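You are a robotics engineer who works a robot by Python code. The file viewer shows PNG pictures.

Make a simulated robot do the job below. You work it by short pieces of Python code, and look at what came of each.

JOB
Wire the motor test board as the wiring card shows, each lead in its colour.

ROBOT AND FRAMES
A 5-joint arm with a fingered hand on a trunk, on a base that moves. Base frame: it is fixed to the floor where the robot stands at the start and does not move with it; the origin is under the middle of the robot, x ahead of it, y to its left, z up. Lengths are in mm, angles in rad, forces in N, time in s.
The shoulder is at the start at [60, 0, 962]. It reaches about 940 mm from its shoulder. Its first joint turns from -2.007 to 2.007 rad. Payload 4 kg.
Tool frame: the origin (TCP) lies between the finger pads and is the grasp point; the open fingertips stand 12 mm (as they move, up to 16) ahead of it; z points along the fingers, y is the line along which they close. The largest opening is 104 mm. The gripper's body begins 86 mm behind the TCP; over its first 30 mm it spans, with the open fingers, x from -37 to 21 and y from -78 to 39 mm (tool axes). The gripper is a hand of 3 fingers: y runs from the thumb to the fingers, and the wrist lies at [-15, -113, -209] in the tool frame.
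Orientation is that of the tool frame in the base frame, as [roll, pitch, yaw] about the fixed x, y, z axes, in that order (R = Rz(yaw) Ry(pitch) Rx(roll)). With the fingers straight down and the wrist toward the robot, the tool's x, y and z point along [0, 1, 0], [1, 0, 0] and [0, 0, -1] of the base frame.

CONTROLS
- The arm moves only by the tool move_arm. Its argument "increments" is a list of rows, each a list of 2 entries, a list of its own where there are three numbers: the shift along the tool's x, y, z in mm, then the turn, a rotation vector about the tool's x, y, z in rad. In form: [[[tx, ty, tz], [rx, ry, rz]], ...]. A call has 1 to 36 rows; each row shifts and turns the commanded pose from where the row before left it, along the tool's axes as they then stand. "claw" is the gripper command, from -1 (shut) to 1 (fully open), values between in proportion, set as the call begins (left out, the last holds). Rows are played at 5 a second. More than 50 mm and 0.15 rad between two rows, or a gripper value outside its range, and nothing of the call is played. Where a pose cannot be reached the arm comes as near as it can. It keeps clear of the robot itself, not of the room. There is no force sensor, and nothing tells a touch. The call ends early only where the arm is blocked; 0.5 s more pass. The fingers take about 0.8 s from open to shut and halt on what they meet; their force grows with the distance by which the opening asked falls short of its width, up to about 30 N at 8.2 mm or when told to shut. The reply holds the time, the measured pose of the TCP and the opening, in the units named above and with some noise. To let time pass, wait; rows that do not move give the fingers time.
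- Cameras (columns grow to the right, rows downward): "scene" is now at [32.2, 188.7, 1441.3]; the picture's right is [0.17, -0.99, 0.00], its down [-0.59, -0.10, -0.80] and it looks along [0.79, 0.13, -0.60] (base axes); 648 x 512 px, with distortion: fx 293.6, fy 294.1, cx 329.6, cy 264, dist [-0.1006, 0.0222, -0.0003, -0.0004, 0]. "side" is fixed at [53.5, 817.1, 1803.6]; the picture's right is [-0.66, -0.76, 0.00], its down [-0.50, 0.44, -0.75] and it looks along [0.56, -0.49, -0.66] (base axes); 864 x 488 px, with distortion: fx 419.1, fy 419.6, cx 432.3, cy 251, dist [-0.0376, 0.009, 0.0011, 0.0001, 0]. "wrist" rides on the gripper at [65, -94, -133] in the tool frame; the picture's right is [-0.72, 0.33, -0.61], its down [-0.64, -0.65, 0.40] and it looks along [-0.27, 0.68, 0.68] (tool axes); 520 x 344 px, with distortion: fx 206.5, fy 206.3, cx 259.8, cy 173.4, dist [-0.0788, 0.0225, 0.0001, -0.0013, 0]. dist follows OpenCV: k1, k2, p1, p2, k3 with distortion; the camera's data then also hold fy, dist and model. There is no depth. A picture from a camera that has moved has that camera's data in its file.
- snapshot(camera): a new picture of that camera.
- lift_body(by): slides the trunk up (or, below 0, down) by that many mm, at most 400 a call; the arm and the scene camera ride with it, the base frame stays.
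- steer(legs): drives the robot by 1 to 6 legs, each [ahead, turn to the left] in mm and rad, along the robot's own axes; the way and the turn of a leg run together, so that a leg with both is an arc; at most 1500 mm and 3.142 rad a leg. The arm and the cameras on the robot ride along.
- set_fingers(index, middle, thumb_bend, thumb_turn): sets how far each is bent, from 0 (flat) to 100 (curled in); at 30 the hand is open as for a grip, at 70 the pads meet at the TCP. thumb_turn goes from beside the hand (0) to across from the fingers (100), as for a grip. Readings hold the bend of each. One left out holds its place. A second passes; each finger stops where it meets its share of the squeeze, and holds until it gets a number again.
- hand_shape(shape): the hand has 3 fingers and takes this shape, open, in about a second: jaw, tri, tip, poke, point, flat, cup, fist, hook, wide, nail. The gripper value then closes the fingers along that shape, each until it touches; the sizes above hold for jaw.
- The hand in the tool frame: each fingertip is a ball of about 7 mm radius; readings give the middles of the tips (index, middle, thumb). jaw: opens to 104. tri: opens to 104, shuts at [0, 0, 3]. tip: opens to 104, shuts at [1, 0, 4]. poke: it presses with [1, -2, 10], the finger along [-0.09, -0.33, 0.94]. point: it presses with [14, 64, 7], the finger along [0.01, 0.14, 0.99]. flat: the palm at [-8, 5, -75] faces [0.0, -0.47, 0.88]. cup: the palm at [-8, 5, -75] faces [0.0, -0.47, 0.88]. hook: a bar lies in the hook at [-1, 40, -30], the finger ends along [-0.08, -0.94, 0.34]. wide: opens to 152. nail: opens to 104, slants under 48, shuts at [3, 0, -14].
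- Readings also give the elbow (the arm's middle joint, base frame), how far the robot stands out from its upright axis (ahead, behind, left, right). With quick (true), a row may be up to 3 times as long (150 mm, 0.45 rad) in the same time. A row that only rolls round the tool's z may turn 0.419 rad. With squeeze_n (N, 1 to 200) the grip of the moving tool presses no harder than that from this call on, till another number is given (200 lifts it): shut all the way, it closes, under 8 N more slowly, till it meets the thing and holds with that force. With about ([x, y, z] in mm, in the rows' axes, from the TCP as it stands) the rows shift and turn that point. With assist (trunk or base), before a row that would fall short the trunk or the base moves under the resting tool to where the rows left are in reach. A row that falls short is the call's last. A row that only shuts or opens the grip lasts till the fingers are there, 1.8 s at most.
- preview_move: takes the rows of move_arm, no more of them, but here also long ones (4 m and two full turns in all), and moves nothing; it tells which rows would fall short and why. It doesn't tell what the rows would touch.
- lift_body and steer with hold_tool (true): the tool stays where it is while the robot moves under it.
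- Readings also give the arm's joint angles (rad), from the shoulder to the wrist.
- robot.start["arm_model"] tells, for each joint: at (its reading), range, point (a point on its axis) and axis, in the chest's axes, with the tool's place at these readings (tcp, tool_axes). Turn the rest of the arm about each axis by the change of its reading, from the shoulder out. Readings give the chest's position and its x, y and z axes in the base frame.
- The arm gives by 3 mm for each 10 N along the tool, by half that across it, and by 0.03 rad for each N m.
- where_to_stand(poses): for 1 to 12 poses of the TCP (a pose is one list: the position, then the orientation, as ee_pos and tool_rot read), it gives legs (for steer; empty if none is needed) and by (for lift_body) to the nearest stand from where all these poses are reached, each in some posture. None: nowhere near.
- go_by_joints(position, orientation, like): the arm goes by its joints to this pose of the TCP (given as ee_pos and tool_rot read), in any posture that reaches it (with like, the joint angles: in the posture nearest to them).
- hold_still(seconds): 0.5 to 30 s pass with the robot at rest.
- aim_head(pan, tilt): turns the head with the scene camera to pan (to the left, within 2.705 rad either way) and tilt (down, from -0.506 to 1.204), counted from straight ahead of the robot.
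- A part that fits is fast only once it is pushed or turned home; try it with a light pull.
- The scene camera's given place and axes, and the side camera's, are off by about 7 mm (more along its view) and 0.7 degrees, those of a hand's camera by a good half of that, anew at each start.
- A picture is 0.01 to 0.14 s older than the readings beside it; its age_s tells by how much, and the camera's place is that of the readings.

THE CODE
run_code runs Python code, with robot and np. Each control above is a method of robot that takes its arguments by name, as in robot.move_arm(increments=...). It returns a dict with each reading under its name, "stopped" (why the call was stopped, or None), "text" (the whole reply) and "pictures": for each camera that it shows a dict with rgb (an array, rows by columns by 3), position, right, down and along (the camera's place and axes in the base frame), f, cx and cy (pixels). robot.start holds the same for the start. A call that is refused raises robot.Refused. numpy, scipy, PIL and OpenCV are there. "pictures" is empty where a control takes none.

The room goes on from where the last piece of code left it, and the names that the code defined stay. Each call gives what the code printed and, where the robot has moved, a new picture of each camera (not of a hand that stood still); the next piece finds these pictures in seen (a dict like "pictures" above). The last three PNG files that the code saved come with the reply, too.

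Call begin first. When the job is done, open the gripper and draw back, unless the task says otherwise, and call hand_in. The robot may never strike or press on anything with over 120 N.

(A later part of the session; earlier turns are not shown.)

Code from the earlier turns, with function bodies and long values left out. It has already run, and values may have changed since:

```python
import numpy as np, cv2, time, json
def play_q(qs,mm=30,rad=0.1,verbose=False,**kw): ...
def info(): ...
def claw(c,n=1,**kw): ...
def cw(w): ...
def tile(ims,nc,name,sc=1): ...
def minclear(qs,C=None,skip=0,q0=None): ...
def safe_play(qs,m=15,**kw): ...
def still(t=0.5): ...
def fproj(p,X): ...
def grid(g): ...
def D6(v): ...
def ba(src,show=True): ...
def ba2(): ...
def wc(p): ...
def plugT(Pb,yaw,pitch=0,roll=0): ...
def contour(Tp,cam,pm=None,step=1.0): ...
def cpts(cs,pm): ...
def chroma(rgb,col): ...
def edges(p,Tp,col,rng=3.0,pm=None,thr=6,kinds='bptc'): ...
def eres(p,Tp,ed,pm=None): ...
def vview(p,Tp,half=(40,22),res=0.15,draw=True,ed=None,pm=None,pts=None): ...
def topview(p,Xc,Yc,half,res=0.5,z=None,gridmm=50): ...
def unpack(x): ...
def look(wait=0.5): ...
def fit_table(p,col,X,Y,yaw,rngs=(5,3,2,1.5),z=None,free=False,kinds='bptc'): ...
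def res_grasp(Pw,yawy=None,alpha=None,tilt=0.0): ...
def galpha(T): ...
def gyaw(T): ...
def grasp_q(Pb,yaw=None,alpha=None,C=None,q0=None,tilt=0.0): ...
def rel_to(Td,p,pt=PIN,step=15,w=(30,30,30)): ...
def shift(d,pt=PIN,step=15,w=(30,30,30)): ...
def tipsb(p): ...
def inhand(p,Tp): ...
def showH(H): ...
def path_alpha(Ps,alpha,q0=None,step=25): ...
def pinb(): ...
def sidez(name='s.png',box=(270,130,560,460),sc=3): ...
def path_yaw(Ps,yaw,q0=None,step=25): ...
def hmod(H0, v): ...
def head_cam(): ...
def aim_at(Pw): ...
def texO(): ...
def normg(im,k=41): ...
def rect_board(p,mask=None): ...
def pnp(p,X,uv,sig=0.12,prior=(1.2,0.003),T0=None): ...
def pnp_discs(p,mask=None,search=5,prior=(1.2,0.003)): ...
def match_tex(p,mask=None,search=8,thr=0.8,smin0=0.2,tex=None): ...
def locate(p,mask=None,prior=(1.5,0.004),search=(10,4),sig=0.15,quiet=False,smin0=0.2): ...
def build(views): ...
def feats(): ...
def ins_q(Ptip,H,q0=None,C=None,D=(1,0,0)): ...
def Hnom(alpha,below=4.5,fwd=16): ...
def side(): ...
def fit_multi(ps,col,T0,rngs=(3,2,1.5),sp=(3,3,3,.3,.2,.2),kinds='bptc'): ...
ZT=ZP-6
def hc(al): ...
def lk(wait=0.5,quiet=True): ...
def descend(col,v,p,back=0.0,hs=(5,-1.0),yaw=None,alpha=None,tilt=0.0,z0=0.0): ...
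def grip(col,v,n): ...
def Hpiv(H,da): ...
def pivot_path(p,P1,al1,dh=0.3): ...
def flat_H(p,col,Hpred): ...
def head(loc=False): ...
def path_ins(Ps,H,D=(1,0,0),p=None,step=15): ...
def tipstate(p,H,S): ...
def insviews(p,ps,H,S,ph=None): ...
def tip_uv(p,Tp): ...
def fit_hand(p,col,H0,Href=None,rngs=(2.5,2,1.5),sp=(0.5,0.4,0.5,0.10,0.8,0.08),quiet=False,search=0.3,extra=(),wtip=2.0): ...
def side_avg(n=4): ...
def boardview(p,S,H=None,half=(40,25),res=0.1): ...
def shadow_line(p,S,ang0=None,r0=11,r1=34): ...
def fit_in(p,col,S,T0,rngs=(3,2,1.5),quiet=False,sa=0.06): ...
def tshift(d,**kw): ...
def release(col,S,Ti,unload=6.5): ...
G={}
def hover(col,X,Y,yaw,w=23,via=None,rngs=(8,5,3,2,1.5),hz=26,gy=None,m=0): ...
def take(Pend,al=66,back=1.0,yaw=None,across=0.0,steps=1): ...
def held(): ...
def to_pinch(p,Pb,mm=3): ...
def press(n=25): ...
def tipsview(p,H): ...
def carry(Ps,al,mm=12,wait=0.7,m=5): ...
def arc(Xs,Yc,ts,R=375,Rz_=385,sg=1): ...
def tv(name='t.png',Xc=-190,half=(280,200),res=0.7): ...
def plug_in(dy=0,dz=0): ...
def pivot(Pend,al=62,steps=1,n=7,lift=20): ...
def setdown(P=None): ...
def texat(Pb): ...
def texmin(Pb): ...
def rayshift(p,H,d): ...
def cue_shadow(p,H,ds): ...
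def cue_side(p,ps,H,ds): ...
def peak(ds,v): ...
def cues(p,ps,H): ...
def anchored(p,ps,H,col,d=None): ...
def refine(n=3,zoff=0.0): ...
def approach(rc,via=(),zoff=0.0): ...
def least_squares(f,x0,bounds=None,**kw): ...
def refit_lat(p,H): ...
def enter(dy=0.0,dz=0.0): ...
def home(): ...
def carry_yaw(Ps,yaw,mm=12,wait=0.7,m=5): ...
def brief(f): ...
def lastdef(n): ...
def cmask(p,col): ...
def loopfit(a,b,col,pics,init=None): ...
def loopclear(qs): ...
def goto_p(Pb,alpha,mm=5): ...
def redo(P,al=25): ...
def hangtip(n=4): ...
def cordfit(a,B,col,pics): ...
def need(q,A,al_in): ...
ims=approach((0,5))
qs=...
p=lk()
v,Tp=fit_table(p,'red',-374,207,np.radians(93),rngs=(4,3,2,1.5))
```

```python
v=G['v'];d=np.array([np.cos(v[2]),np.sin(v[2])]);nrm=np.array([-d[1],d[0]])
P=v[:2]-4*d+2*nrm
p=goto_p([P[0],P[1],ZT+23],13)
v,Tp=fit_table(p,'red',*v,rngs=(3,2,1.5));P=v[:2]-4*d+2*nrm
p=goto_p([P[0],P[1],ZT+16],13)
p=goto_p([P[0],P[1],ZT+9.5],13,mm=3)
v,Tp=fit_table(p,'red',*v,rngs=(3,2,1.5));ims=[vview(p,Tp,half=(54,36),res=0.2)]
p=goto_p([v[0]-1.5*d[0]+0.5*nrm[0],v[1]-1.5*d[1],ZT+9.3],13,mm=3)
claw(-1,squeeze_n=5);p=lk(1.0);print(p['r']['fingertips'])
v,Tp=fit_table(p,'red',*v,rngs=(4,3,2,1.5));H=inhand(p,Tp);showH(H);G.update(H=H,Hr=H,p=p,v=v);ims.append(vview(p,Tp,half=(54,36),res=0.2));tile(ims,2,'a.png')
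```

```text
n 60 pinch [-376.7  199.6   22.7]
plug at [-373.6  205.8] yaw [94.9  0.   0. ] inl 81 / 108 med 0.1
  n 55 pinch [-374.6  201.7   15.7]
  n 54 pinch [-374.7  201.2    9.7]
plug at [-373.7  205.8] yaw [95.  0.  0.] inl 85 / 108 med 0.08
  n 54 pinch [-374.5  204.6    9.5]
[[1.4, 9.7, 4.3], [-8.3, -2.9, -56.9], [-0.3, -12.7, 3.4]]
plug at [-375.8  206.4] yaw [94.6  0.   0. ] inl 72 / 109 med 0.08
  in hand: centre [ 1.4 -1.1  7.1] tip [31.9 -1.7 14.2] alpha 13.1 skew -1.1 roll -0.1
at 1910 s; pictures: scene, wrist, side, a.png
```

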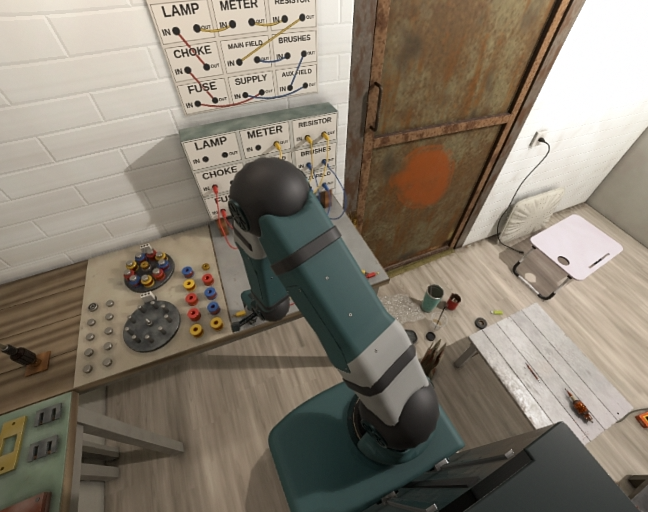

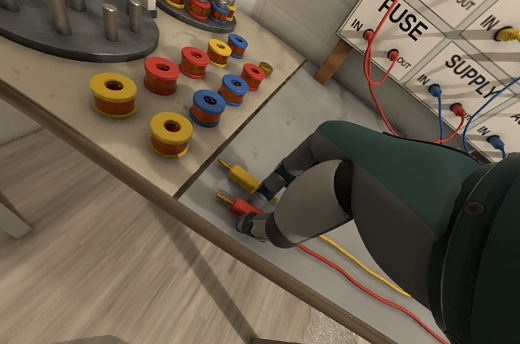

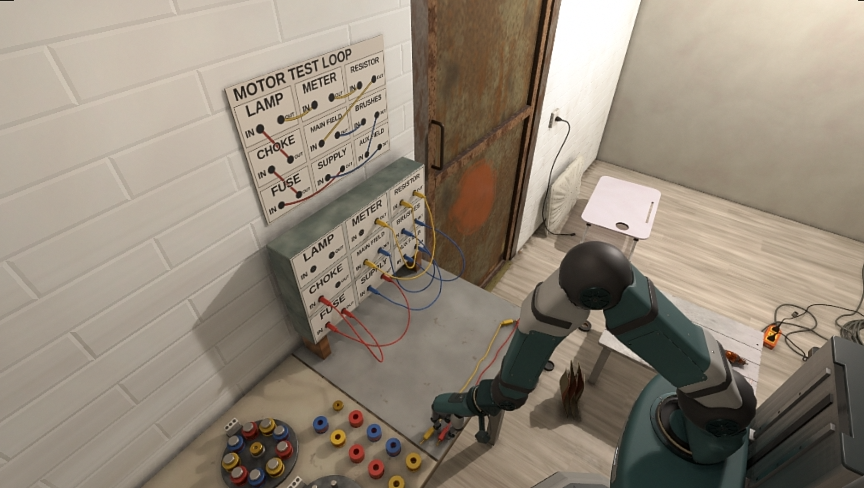

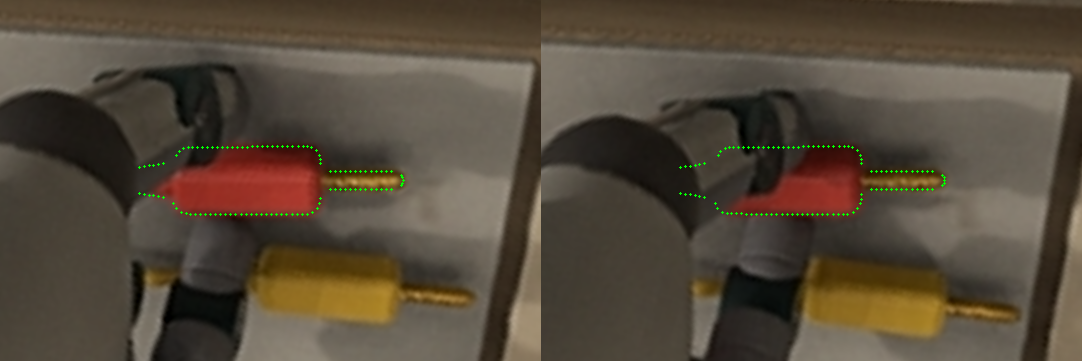

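```python
claw(-1,squeeze_n=7);a0=galpha(G['p']['Tt'])
r=carry([[-375,203,ZT+45],[-368,185,ZT+115],[-285,175,ZT+115],[-265,192,ZT+35]],16,mm=8)
ims=[redo((-265,195),21)];tv('t.png');tile(ims,1,'a.png')
```

```text
fit 71/94  in hand: centre [ 1.5 -1.   6.9] tip [32.3 -1.6 12.8] alpha 10.9 skew -1.0 roll 1.8
  at [-263.  193.  861.] tips dist 22.3
plug at [-267.   197.5] yaw [80.6  0.   0. ] inl 76 / 109 med 0.05
at 1925 s; pictures: scene, wrist, side, t.png, a.png
```

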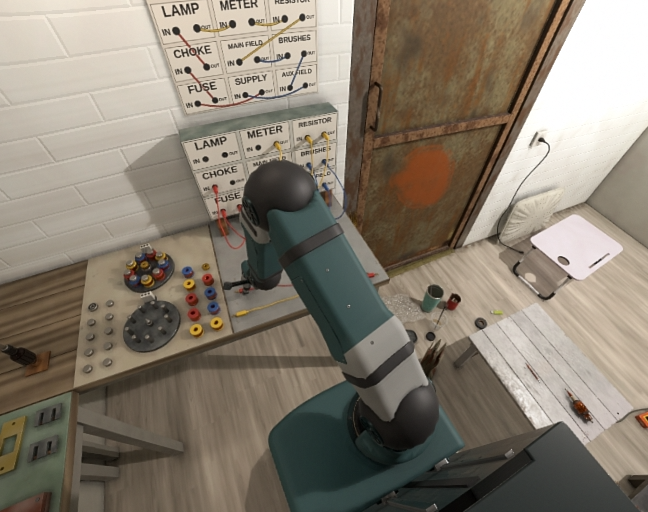

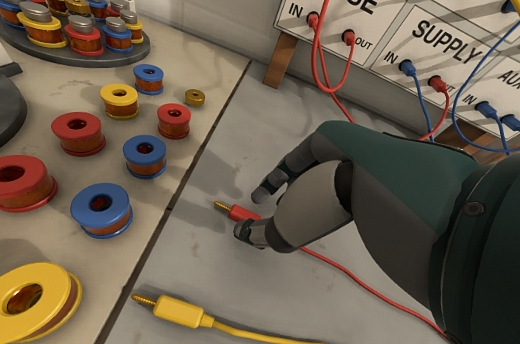

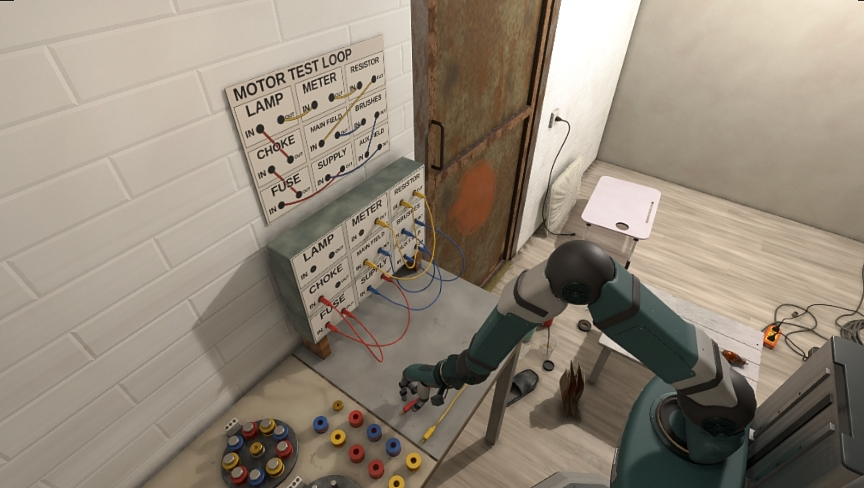

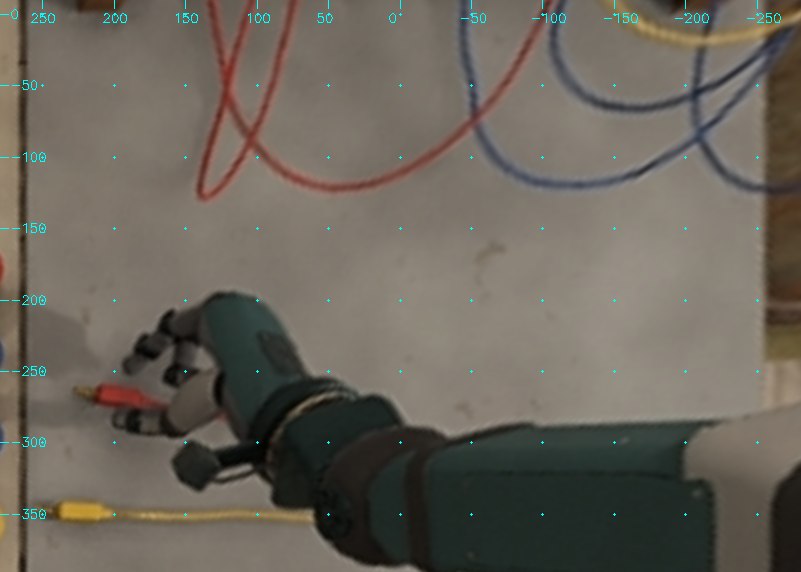

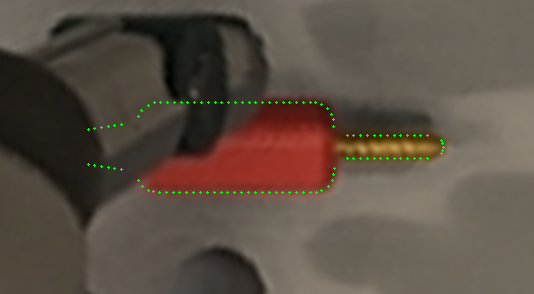

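```python
ims=take(None,back=0.5);ims+=pivot((-252,203)); tile(ims,3,'a.png')
if G['ok']:
    r=carry(arc((-258,-248),-175,[12,25,38],R=372),70)
    r=carry(arc((-240,-225),-175,[50,62,75],R=364)+[[-222,-110,ZT+460]],86,wait=1.5)
    sidez('s.png')
```

```text
plug at [-267.1  197.4] yaw [80.5  0.   0. ] inl 80 / 109 med 0.07
  n 35 pinch along -1.5 across -0.4 height 15.5 alpha 20.4 skew -0.2
plug at [-266.9  197.6] yaw [80.5  0.   0. ] inl 77 / 109 med 0.07
  n 33 pinch along 0.1 across -0.2 height 10.4 alpha 20.3 skew 0.1
  tips [1.1, 9.0, 5.3] [0.3, -13.4, 3.6]
plug at [-268.1  198. ] yaw [81.  0.  0.] inl 68 / 109 med 0.07
  in hand: centre [-1.  -1.   7.3] tip [28.4 -1.3 18.2] alpha 20.3 skew -0.5 roll -0.1
plug at [-253.5  204.3] yaw [55.6  0.   0. ] inl 55 / 83 med 0.05
  in hand: centre [-0.6 -1.5  5.4] tip [14.  -1.7 33.1] alpha 62.2 skew -0.4 roll 0.2
  n 26 height 8.0
  tips in plug frame: index [-15.9  -9.8   2.7] thumb [-15.6  12.6   3.1] dist 22.4 bend [67.0, 98.0, 66.0, 100.0]
  fit 56/84  in hand: centre [-0.9 -1.6  5.2] tip [13.7 -2.2 32.8] alpha 62.1 skew -1.1 roll 0.9
  tips in plug frame: index [-16.  -10.6   2.7] thumb [-15.9  11.6   2.8] dist 22.2 bend [67.0, 100.0, 66.0, 100.0]
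  fit 63/90  in hand: centre [-1.2 -1.8  4.9] tip [14.7 -5.8 31.5] alpha 59.2 skew -7.4 roll 3.3
  tips in plug frame: index [-14.8 -11.6   3.5] thumb [-14.9  11.5   1.7] dist 23.1 bend [66.0, 97.0, 65.0, 100.0]
grip ok True
  fit 63/89  in hand: centre [-1.1 -1.9  5.2] tip [15.5 -4.6 31.6] alpha 57.9 skew -4.9 roll 3.5
  at [-248.  116. 1059.] tips dist 24.0
  fit 63/88  in hand: centre [-0.9 -2.   5.4] tip [17.8 -4.3 30.4] alpha 53.2 skew -4.2 roll 3.1
  at [-218. -109. 1286.] tips dist 23.9
at 1956 s; pictures: scene, wrist, side, a.png, s.png
```

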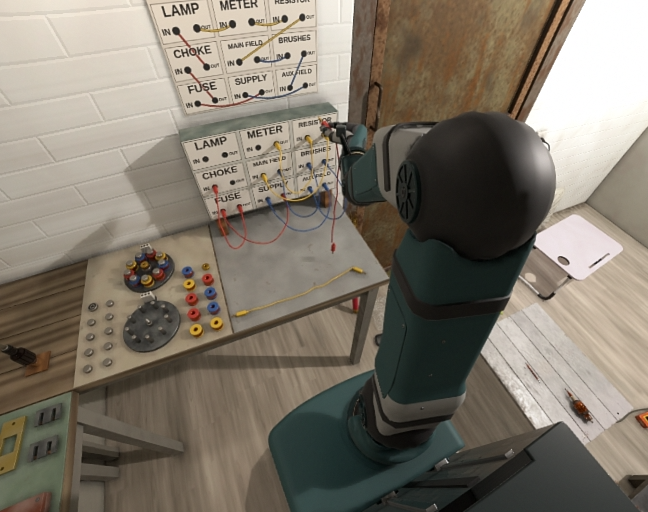

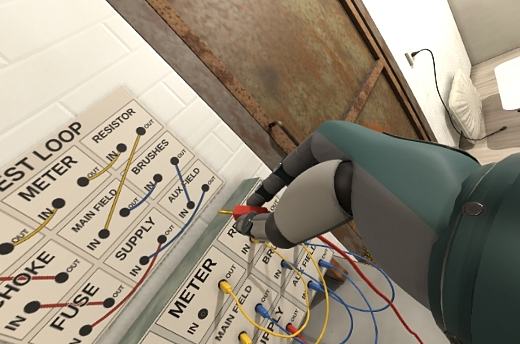

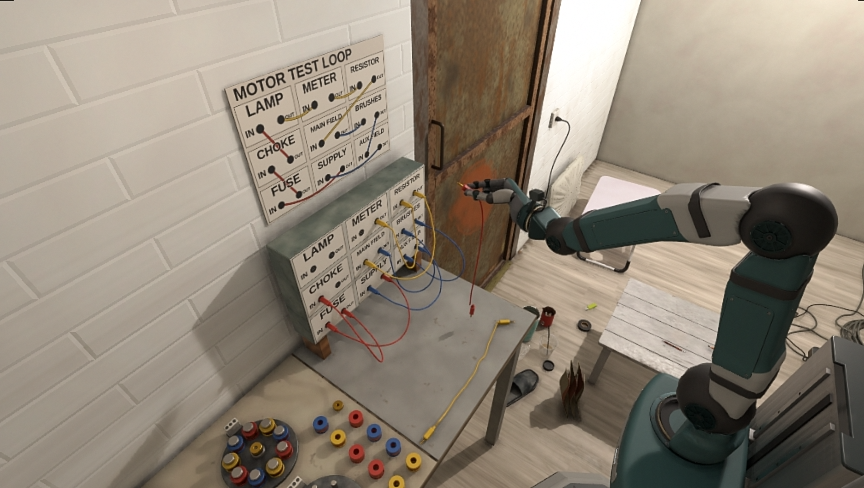

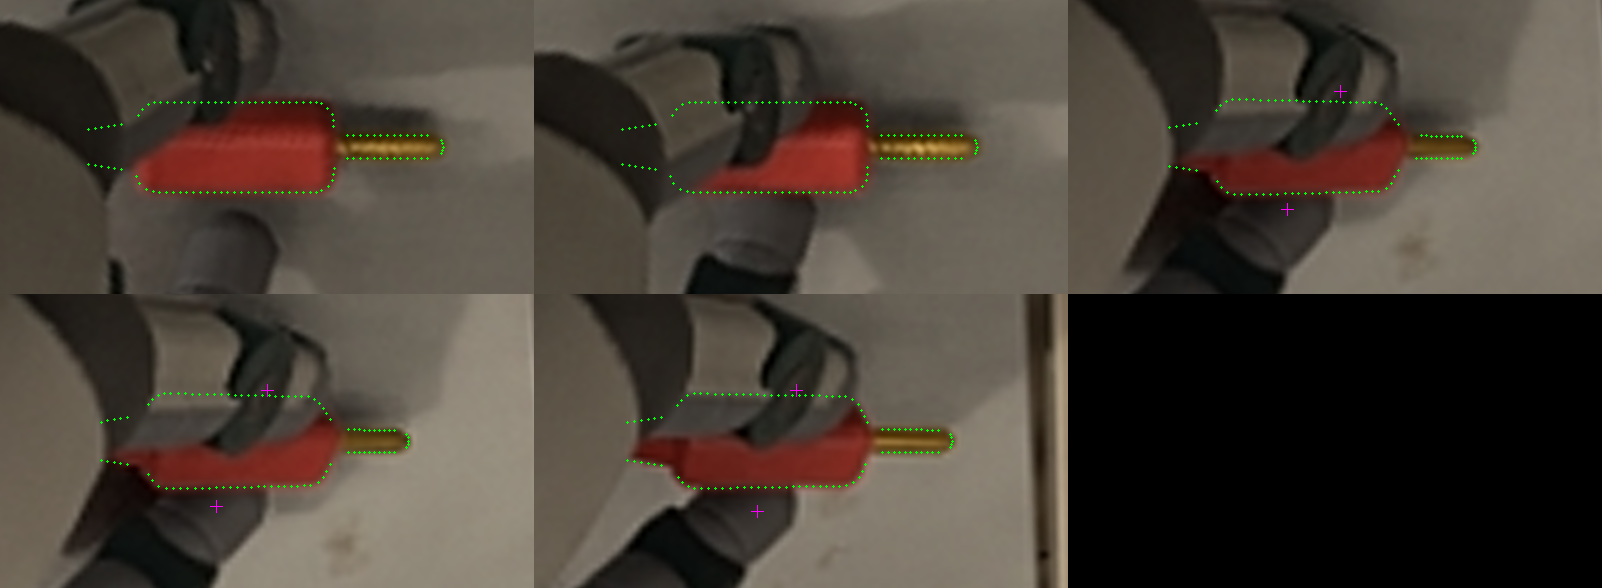

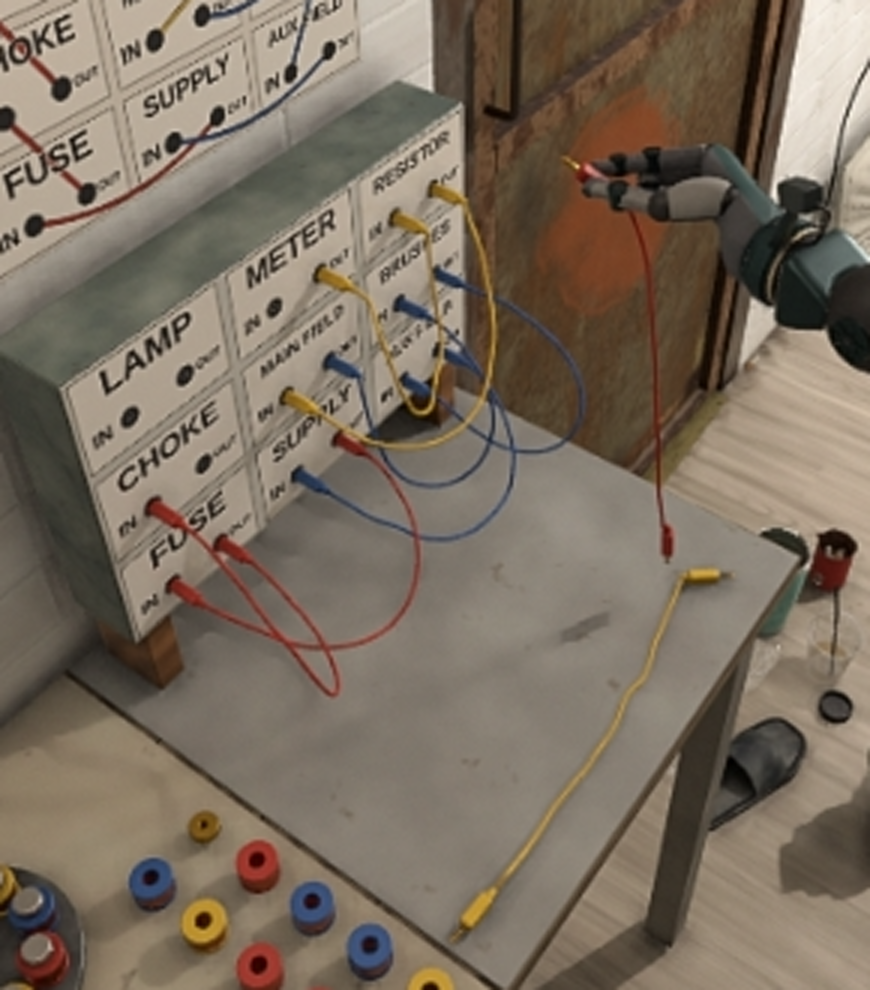

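```python
still(3)
r=carry([[-228,200,1280],[-228,240,1276]],90,mm=8,wait=5)
Ps=[[-228,234,1246],[-228,205,1228],[-225,160,1205],[-218,105,1170]]
r=carry(Ps,80,mm=7)
tv('t.png')
```

```text
fit 67/92  in hand: centre [-0.8 -2.   5.5] tip [20.1 -4.  28.6] alpha 47.8 skew -3.5 roll 3.9
  at [-230.  242. 1274.] tips dist 24.1
  fit 67/92  in hand: centre [-0.9 -2.1  5.6] tip [20.2 -4.2 28.6] alpha 47.6 skew -3.9 roll 3.3
  at [-217.  106. 1169.] tips dist 24.1
at 1987 s; pictures: scene, wrist, side, t.png
```

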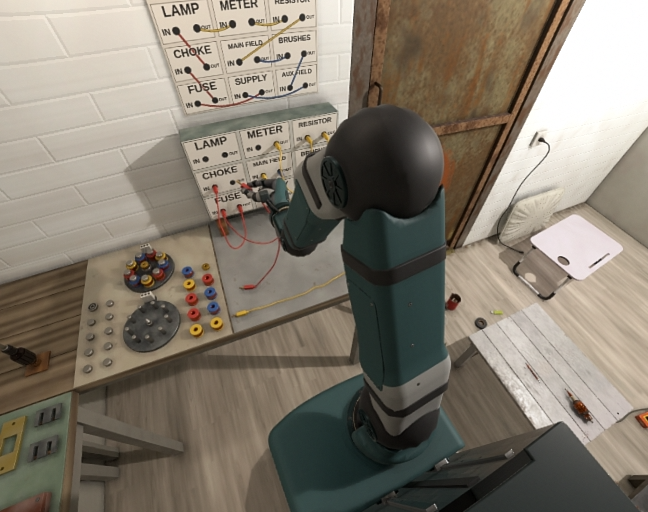

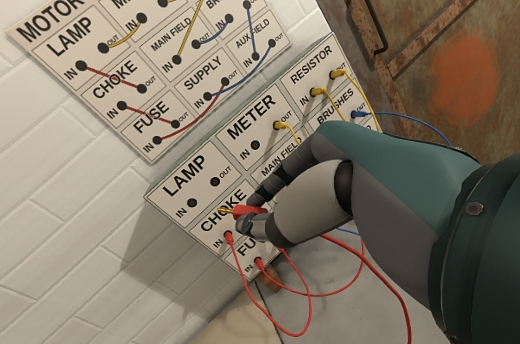

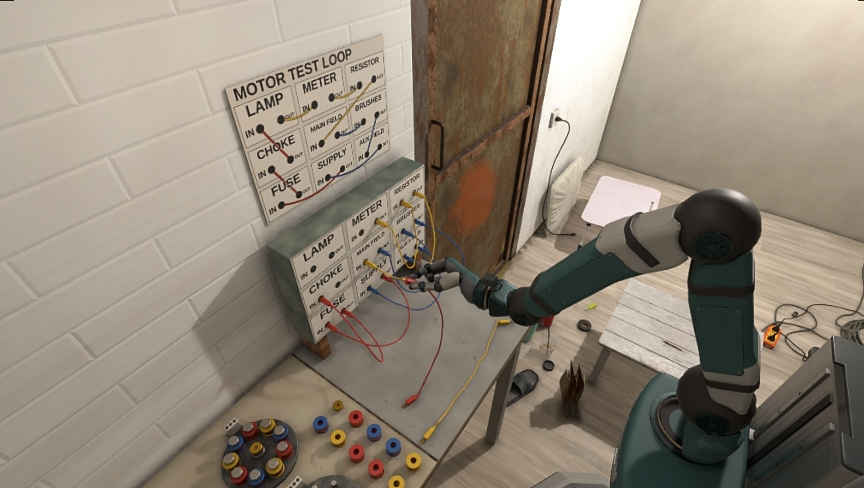

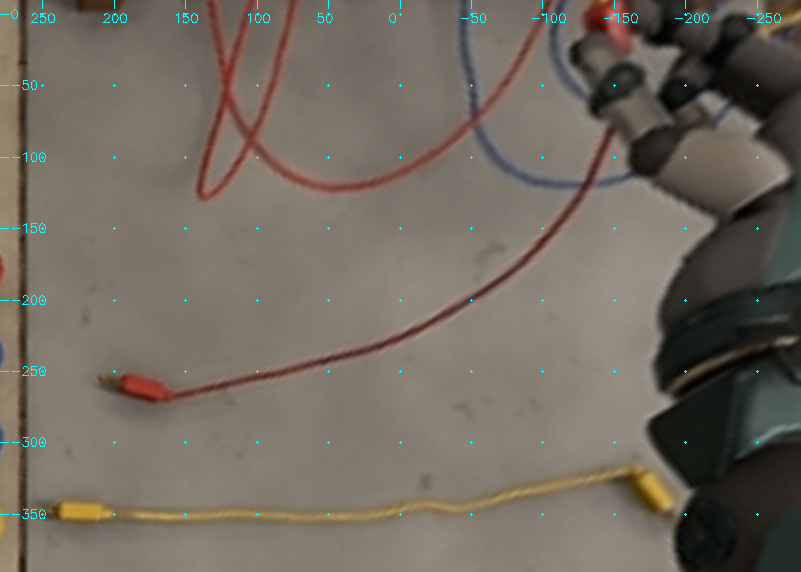

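```python
ims=approach((1,1),via=[[-130,120,1100],[-70,128,1052]])
tile(ims,3,'c.png');sidez()
```

```text
{'board': (48.4, 'th'), 'wall': (133.4, 'th'), 'table': (198.6, 'mpip'), 'spools': (224.8, 'idx'), 'feet': (143.1, 'idx')} [-0.086  0.771  1.351  0.435  2.359]
  fit 64/91  in hand: centre [-0.9 -2.1  5.5] tip [19.1 -4.4 29.4] alpha 50.2 skew -4.3 roll 3.3
  tip rel socket [-25.12   2.65  -1.23] yaw 2.9 pitch -1.3 n 184 pinch [-57.   -2.1  -0.7]
  fit 65/92  in hand: centre [-0.9 -2.1  5.4] tip [19.6 -4.9 29. ] alpha 49.0 skew -5.3 roll 3.7
  tip rel socket [-7.22  0.12  1.11] yaw -0.8 pitch 1.4 n 164 pinch [-39.3  -2.6   0. ]
  cues toward camera: shadow -0.9 (0.15)  side chroma 0.9 (16)  side blue 0.7 (55)
  fit 65/92  in hand: centre [-0.9 -2.   5.6] tip [19.5 -4.8 29.1] alpha 49.1 skew -5.2 roll 4.4
  tip rel socket [-7.13  0.19  0.93] yaw -0.7 pitch 1.2 n 164 pinch [-39.3  -2.6   0. ]
  fit 66/92  in hand: centre [-0.9 -2.   5.5] tip [19.2 -4.5 29.4] alpha 49.8 skew -4.6 roll 4.6
  cues toward camera: shadow -0.4 (0.15)  side chroma 1.6 (16)  side blue 1.3 (51)
  fit 66/92  in hand: centre [-0.9 -2.2  5.3] tip [19.3 -4.7 29.1] alpha 49.8 skew -4.6 roll 5.4
  tip rel socket [-5.7   0.29 -0.34] yaw 0.4 pitch -0.4 n 170 pinch [-37.7  -3.1  -0.6]
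at 2001 s; pictures: scene, wrist, side, s.png
```

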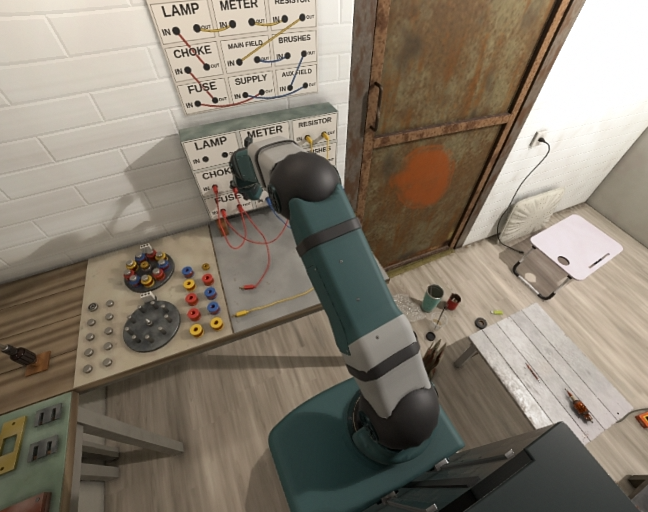

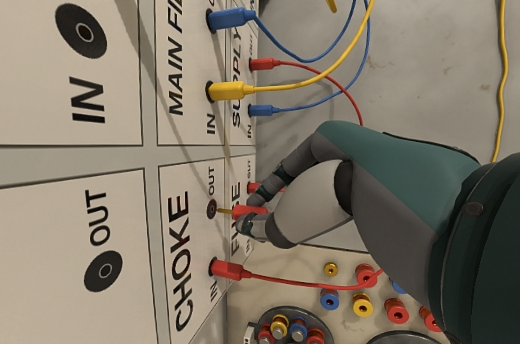

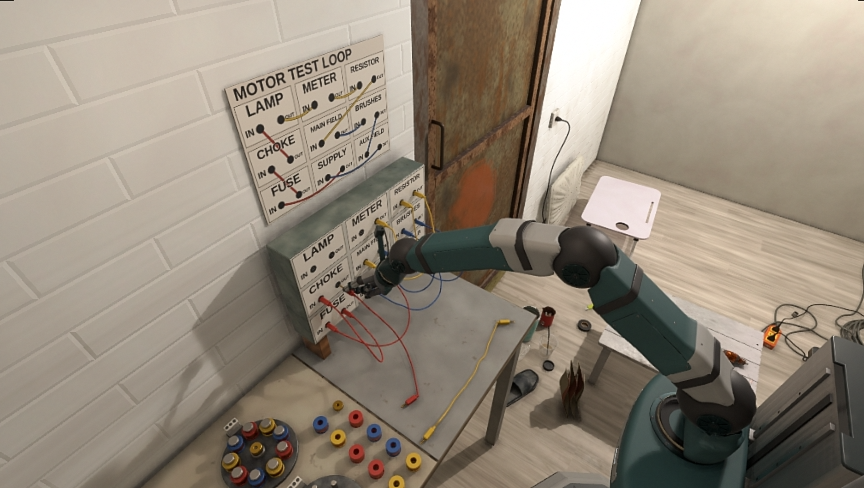

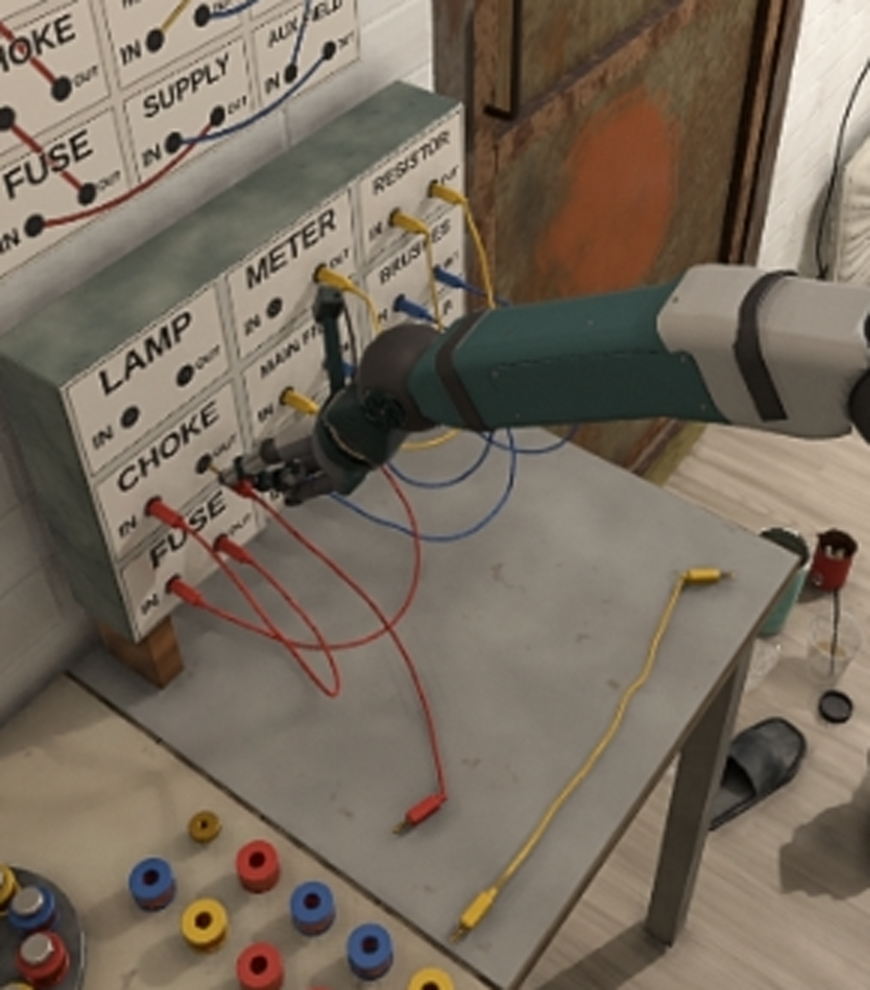

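```python
plug_in(); tv('t.png')
```

```text
tip rel socket [-2.02 -0.24  0.49] yaw -0.1 pitch -0.1 n 154 pinch [-34.1  -3.3   0.1]
  tip rel socket [ 4.39 -1.27 -0.02] yaw -0.2 pitch -0.1 n 144 pinch [-27.7  -4.3  -0.4]
  in socket: gap 12.5 yaw 1.8 pitch 0.2 roll 63 off [-0.2 -0. ] inl 55 pinch [-27.7  -4.3  -0.4]
  in socket: gap 10.9 yaw 3.6 pitch 0.6 roll 63 off [-0.4 -0.1] inl 52 pinch [-25.7  -4.3  -1.2]
  in socket: gap 7.9 yaw 4.8 pitch 0.9 roll 63 off [-0.4 -0.1] inl 45 pinch [-22.6  -4.8  -0.7]
  in socket: gap 6.4 yaw 3.0 pitch 0.9 roll 64 off [-0.3 -0. ] inl 42 pinch [-21.   -4.2  -0.4]
  lag 3.7 slip 0.5
  in socket: gap 6.5 yaw 1.4 pitch 1.0 roll 63 off [-0.3 -0. ] inl 44 pinch [-21.1  -4.   -0.3]
  in socket: gap 6.7 yaw 2.1 pitch -0.8 roll 61 off [-0.2  0. ] inl 64 pinch [-29.1  -0.6  -0.1]
  in socket: gap 6.7 yaw 2.4 pitch -1.9 roll 61 off [-0.2 -0. ] inl 48 pinch [-28.7  -0.5  -0.4]
  in socket: gap 6.0 yaw 2.7 pitch -2.8 roll 61 off [-0.2 -0. ] inl 47 pinch [-27.   -0.7  -0.1]
  in socket: gap 4.8 yaw 2.7 pitch -2.8 roll 60 off [-0.2 -0. ] inl 44 pinch [-25.3  -0.5  -0.6]
  in socket: gap 0.6 yaw 2.2 pitch -3.1 roll 60 off [-0.2 -0. ] inl 44 pinch [-21.2  -0.3  -0.4]
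  lag 3.5 [[1.0, 10.0, 4.4], [-8.3, -1.4, -58.9], [-1.8, -9.7, 3.0]]
  in socket: gap 0.5 yaw 1.9 pitch -2.8 roll 61 off [-0.1  0. ] inl 59 pinch [-22.8  -0.8   0.2]
HOME (1, 1)
at 2027 s; pictures: scene, wrist, side, a.png, b.png, t.png
```

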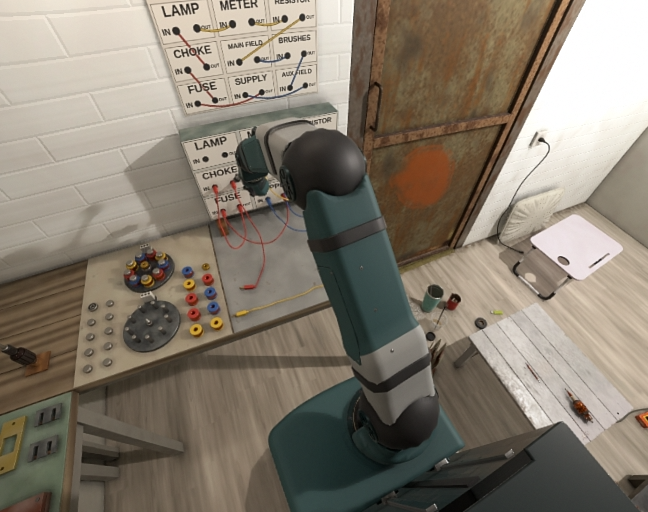

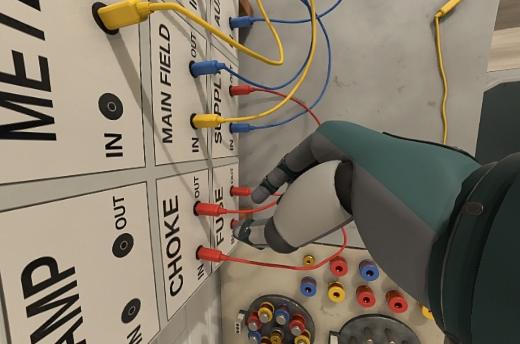

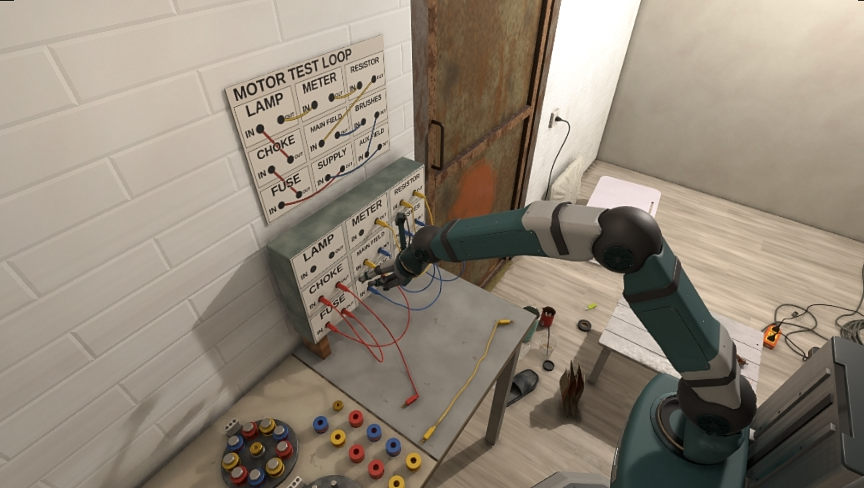

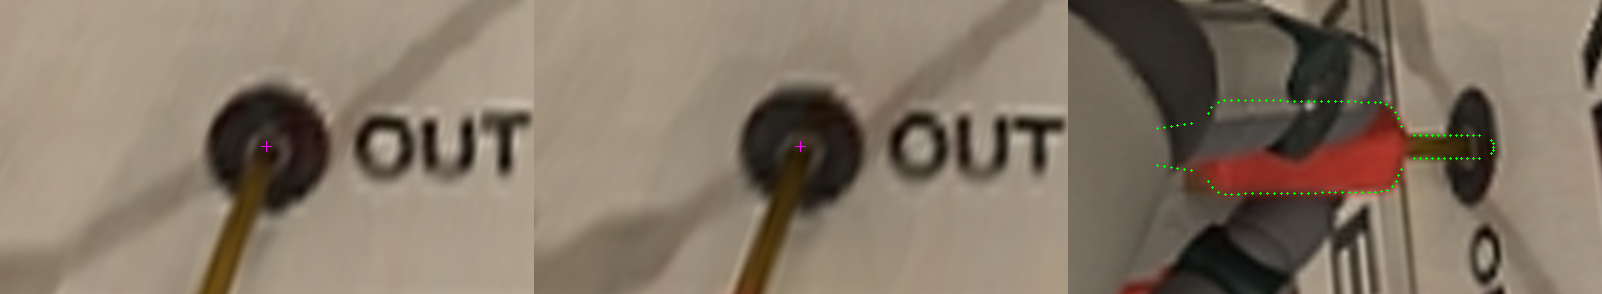

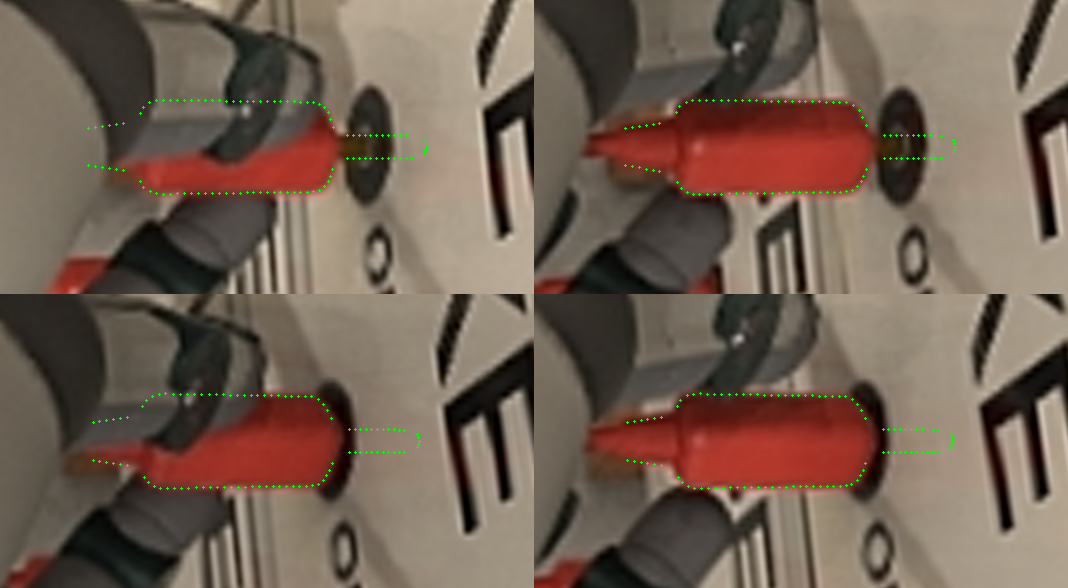

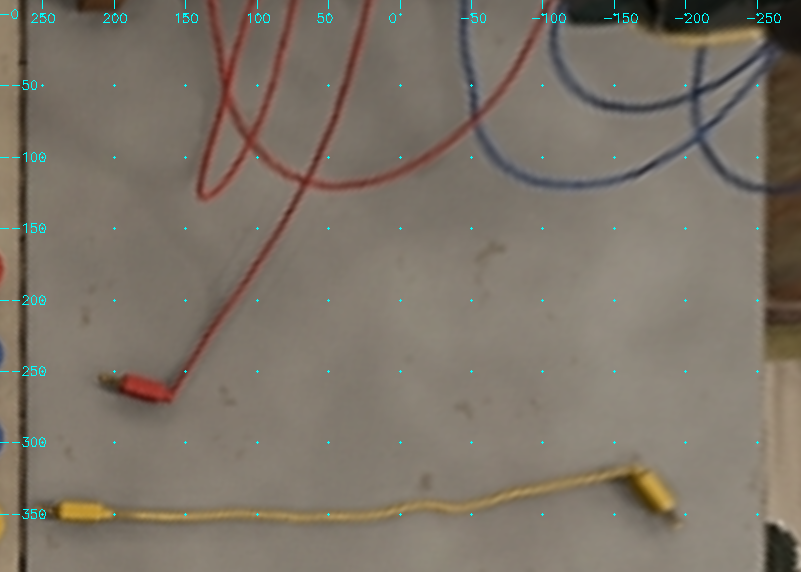

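```python
play_q(shift([-50,0,25]),mm=12)
im=hover('red',-262,180,76,w=22,via=[grasp_q([-250,150,1080],alpha=0.7),grasp_q([-275,195,980],alpha=0.4)])
ims=[im[:294,:534]]+take(None,back=0.5); ims+=pivot((-240,185)); tile(ims,3,'a.png')
```

```text
alpha 23 {'board': (131.3, 'th'), 'wall': (216.3, 'th'), 'table': (27.8, 'idx'), 'spools': (86.8, 'th'), 'feet': (227.2, 'pip')}
plug at [-261.3  180.5] yaw [74.2  0.   0. ] inl 63 / 110 med 0.09
plug at [-260.7  180.8] yaw [73.9  0.   0. ] inl 75 / 110 med 0.04
  n 34 pinch along -0.1 across -0.5 height 15.8 alpha 24.8 skew 0.2
plug at [-260.8  180.8] yaw [73.8  0.   0. ] inl 76 / 110 med 0.05
  n 29 pinch along -0.6 across 0.7 height 11.0 alpha 24.9 skew 0.3
  tips [1.0, 8.4, 5.2] [0.8, -12.7, 4.3]
plug at [-262.4  181.7] yaw [73.3  0.   0. ] inl 65 / 109 med 0.06
  in hand: centre [-0.6 -0.8  8.4] tip [27.8 -0.3 21.6] alpha 24.9 skew 0.8 roll 0.2
plug at [-240.1  185.5] yaw [51.  0.  0.] inl 56 / 82 med 0.07
  in hand: centre [-1.  -2.1  5.4] tip [13.6 -1.  33.1] alpha 62.3 skew 1.8 roll -0.1
  n 25 height 8.4
  tips in plug frame: index [-15.2 -11.3   2.3] thumb [-15.4  10.8   1.9] dist 22.1 bend [67.0, 98.0, 68.0, 100.0]
  fit 54/82  in hand: centre [-0.3 -2.   5.5] tip [13.6 -0.8 33.5] alpha 63.5 skew 2.2 roll 0.7
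  tips in plug frame: index [-14.2 -10.8   1.6] thumb [-15.8  11.9   3.5] dist 22.8 bend [66.0, 100.0, 68.0, 100.0]
  fit 58/84  in hand: centre [-0.8 -2.2  5.1] tip [14.9 -3.6 32.1] alpha 59.7 skew -2.6 roll 1.2
  tips in plug frame: index [-14.9 -12.2   2.3] thumb [-16.1  10.1   2.2] dist 22.4 bend [65.0, 98.0, 68.0, 100.0]
grip ok True
at 2051 s; pictures: scene, wrist, side, a.png
```

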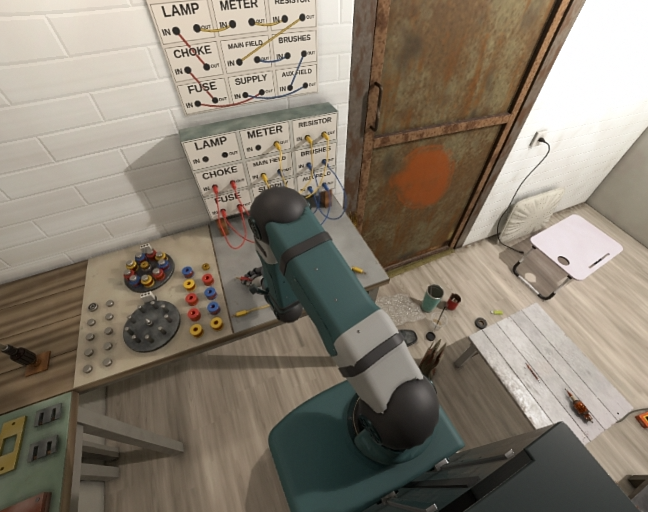

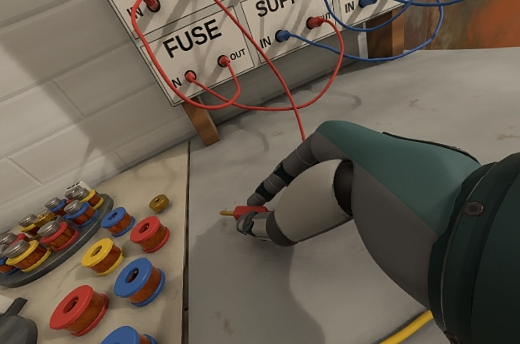

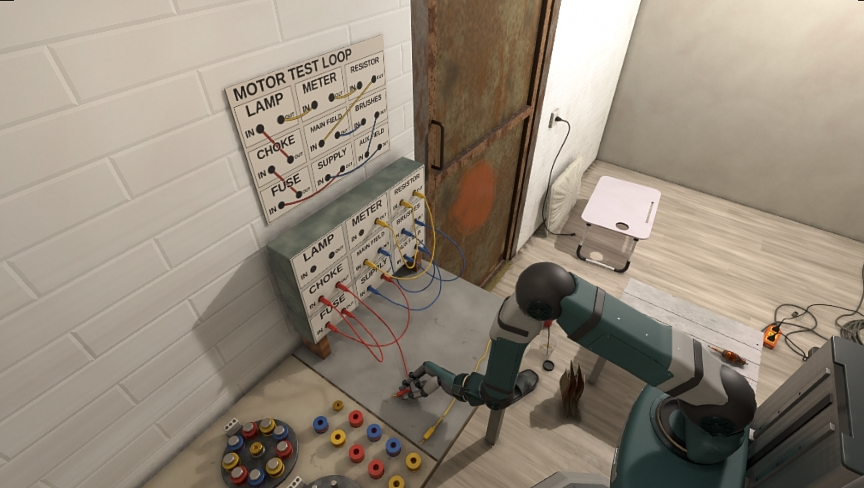

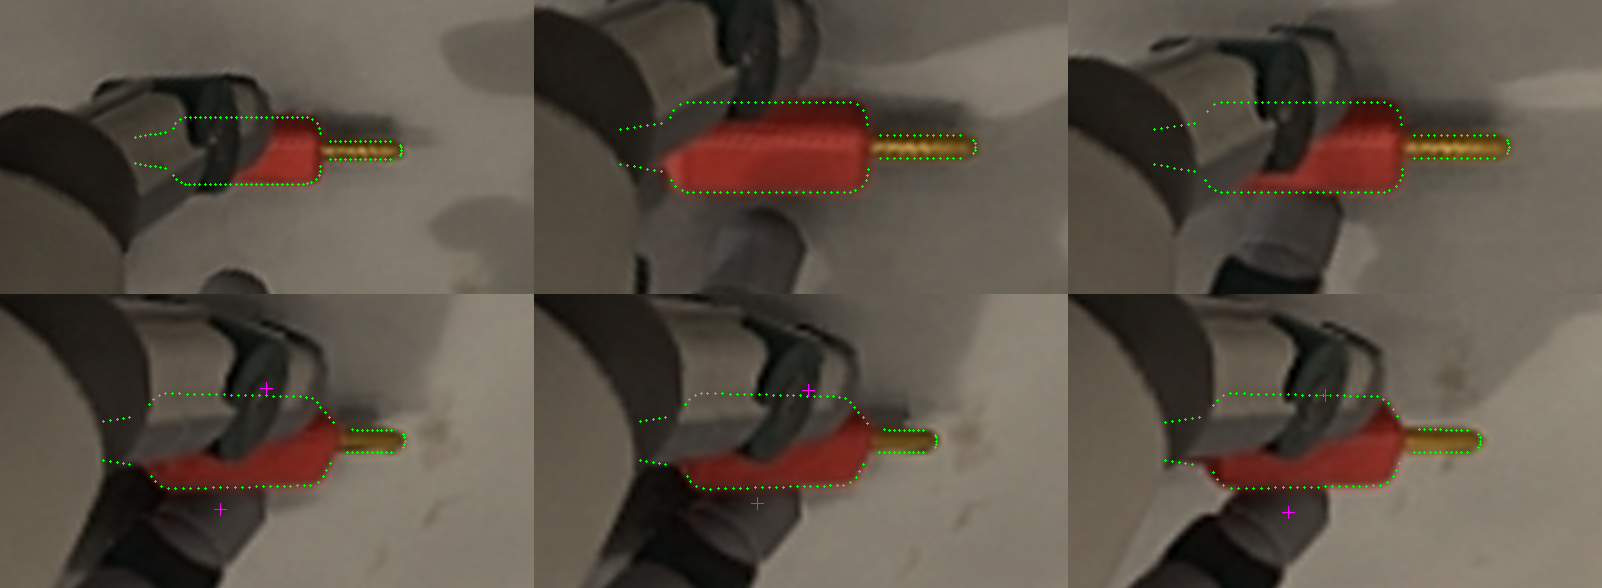

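```python
r=carry([[-255,185,900],[-255,205,1050],[-215,230,1135]],72,mm=10)
ims=approach((0,0),via=[[-100,210,1152]])
tile(ims,3,'c.png');sidez()
```

```text
fit 58/84  in hand: centre [-0.7 -2.6  5.7] tip [15.5 -3.1 32.5] alpha 58.8 skew -0.8 roll 2.1
  at [-216.  230. 1134.] tips dist 21.6
{'board': (49.7, 'idx'), 'wall': (134.7, 'idx'), 'table': (287.0, 'mpip'), 'spools': (267.6, 'th'), 'feet': (214.5, 'dip')} [-0.177  0.625  1.409  0.345  2.661]
  fit 59/84  in hand: centre [-0.6 -2.3  5.4] tip [15.9 -2.9 32. ] alpha 58.2 skew -1.1 roll 2.3
  tip rel socket [-27.35   0.13  -2.9 ] yaw -0.2 pitch 0.5 n 206 pinch [-59.8  -2.6  -4.5]
  fit 58/84  in hand: centre [-0.5 -2.3  5.5] tip [15.2 -2.2 32.6] alpha 59.8 skew 0.1 roll 1.7
  tip rel socket [-5.93  0.41 -2.03] yaw 0.8 pitch -1.9 n 177 pinch [-38.5  -2.8  -2.3]
  cues toward camera: shadow -2.1 (0.20)  side chroma -0.2 (17)  side blue 0.1 (53)
  fit 57/84  in hand: centre [-0.6 -1.9  6.4] tip [14.9 -1.6 33.6] alpha 60.3 skew 0.5 roll 1.6
  tip rel socket [-5.23  0.92 -2.93] yaw 1.1 pitch -2.4 n 177 pinch [-38.5  -2.8  -2.3]
  fit 57/84  in hand: centre [-0.7 -1.9  6.3] tip [15.2 -1.9 33.3] alpha 59.6 skew -0.2 roll 1.9
  cues toward camera: shadow -1.7 (0.21)  side chroma 0.5 (19)  side blue 0.6 (59)
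  fit 57/84  in hand: centre [-0.8 -1.5  6.9] tip [15.  -1.6 33.9] alpha 59.6 skew -0.2 roll 2.0
  tip rel socket [-6.04 -0.01  0.21] yaw -0.4 pitch 0.9 n 184 pinch [-39.6  -3.1  -0.6]
at 2069 s; pictures: scene, wrist, side, s.png
```

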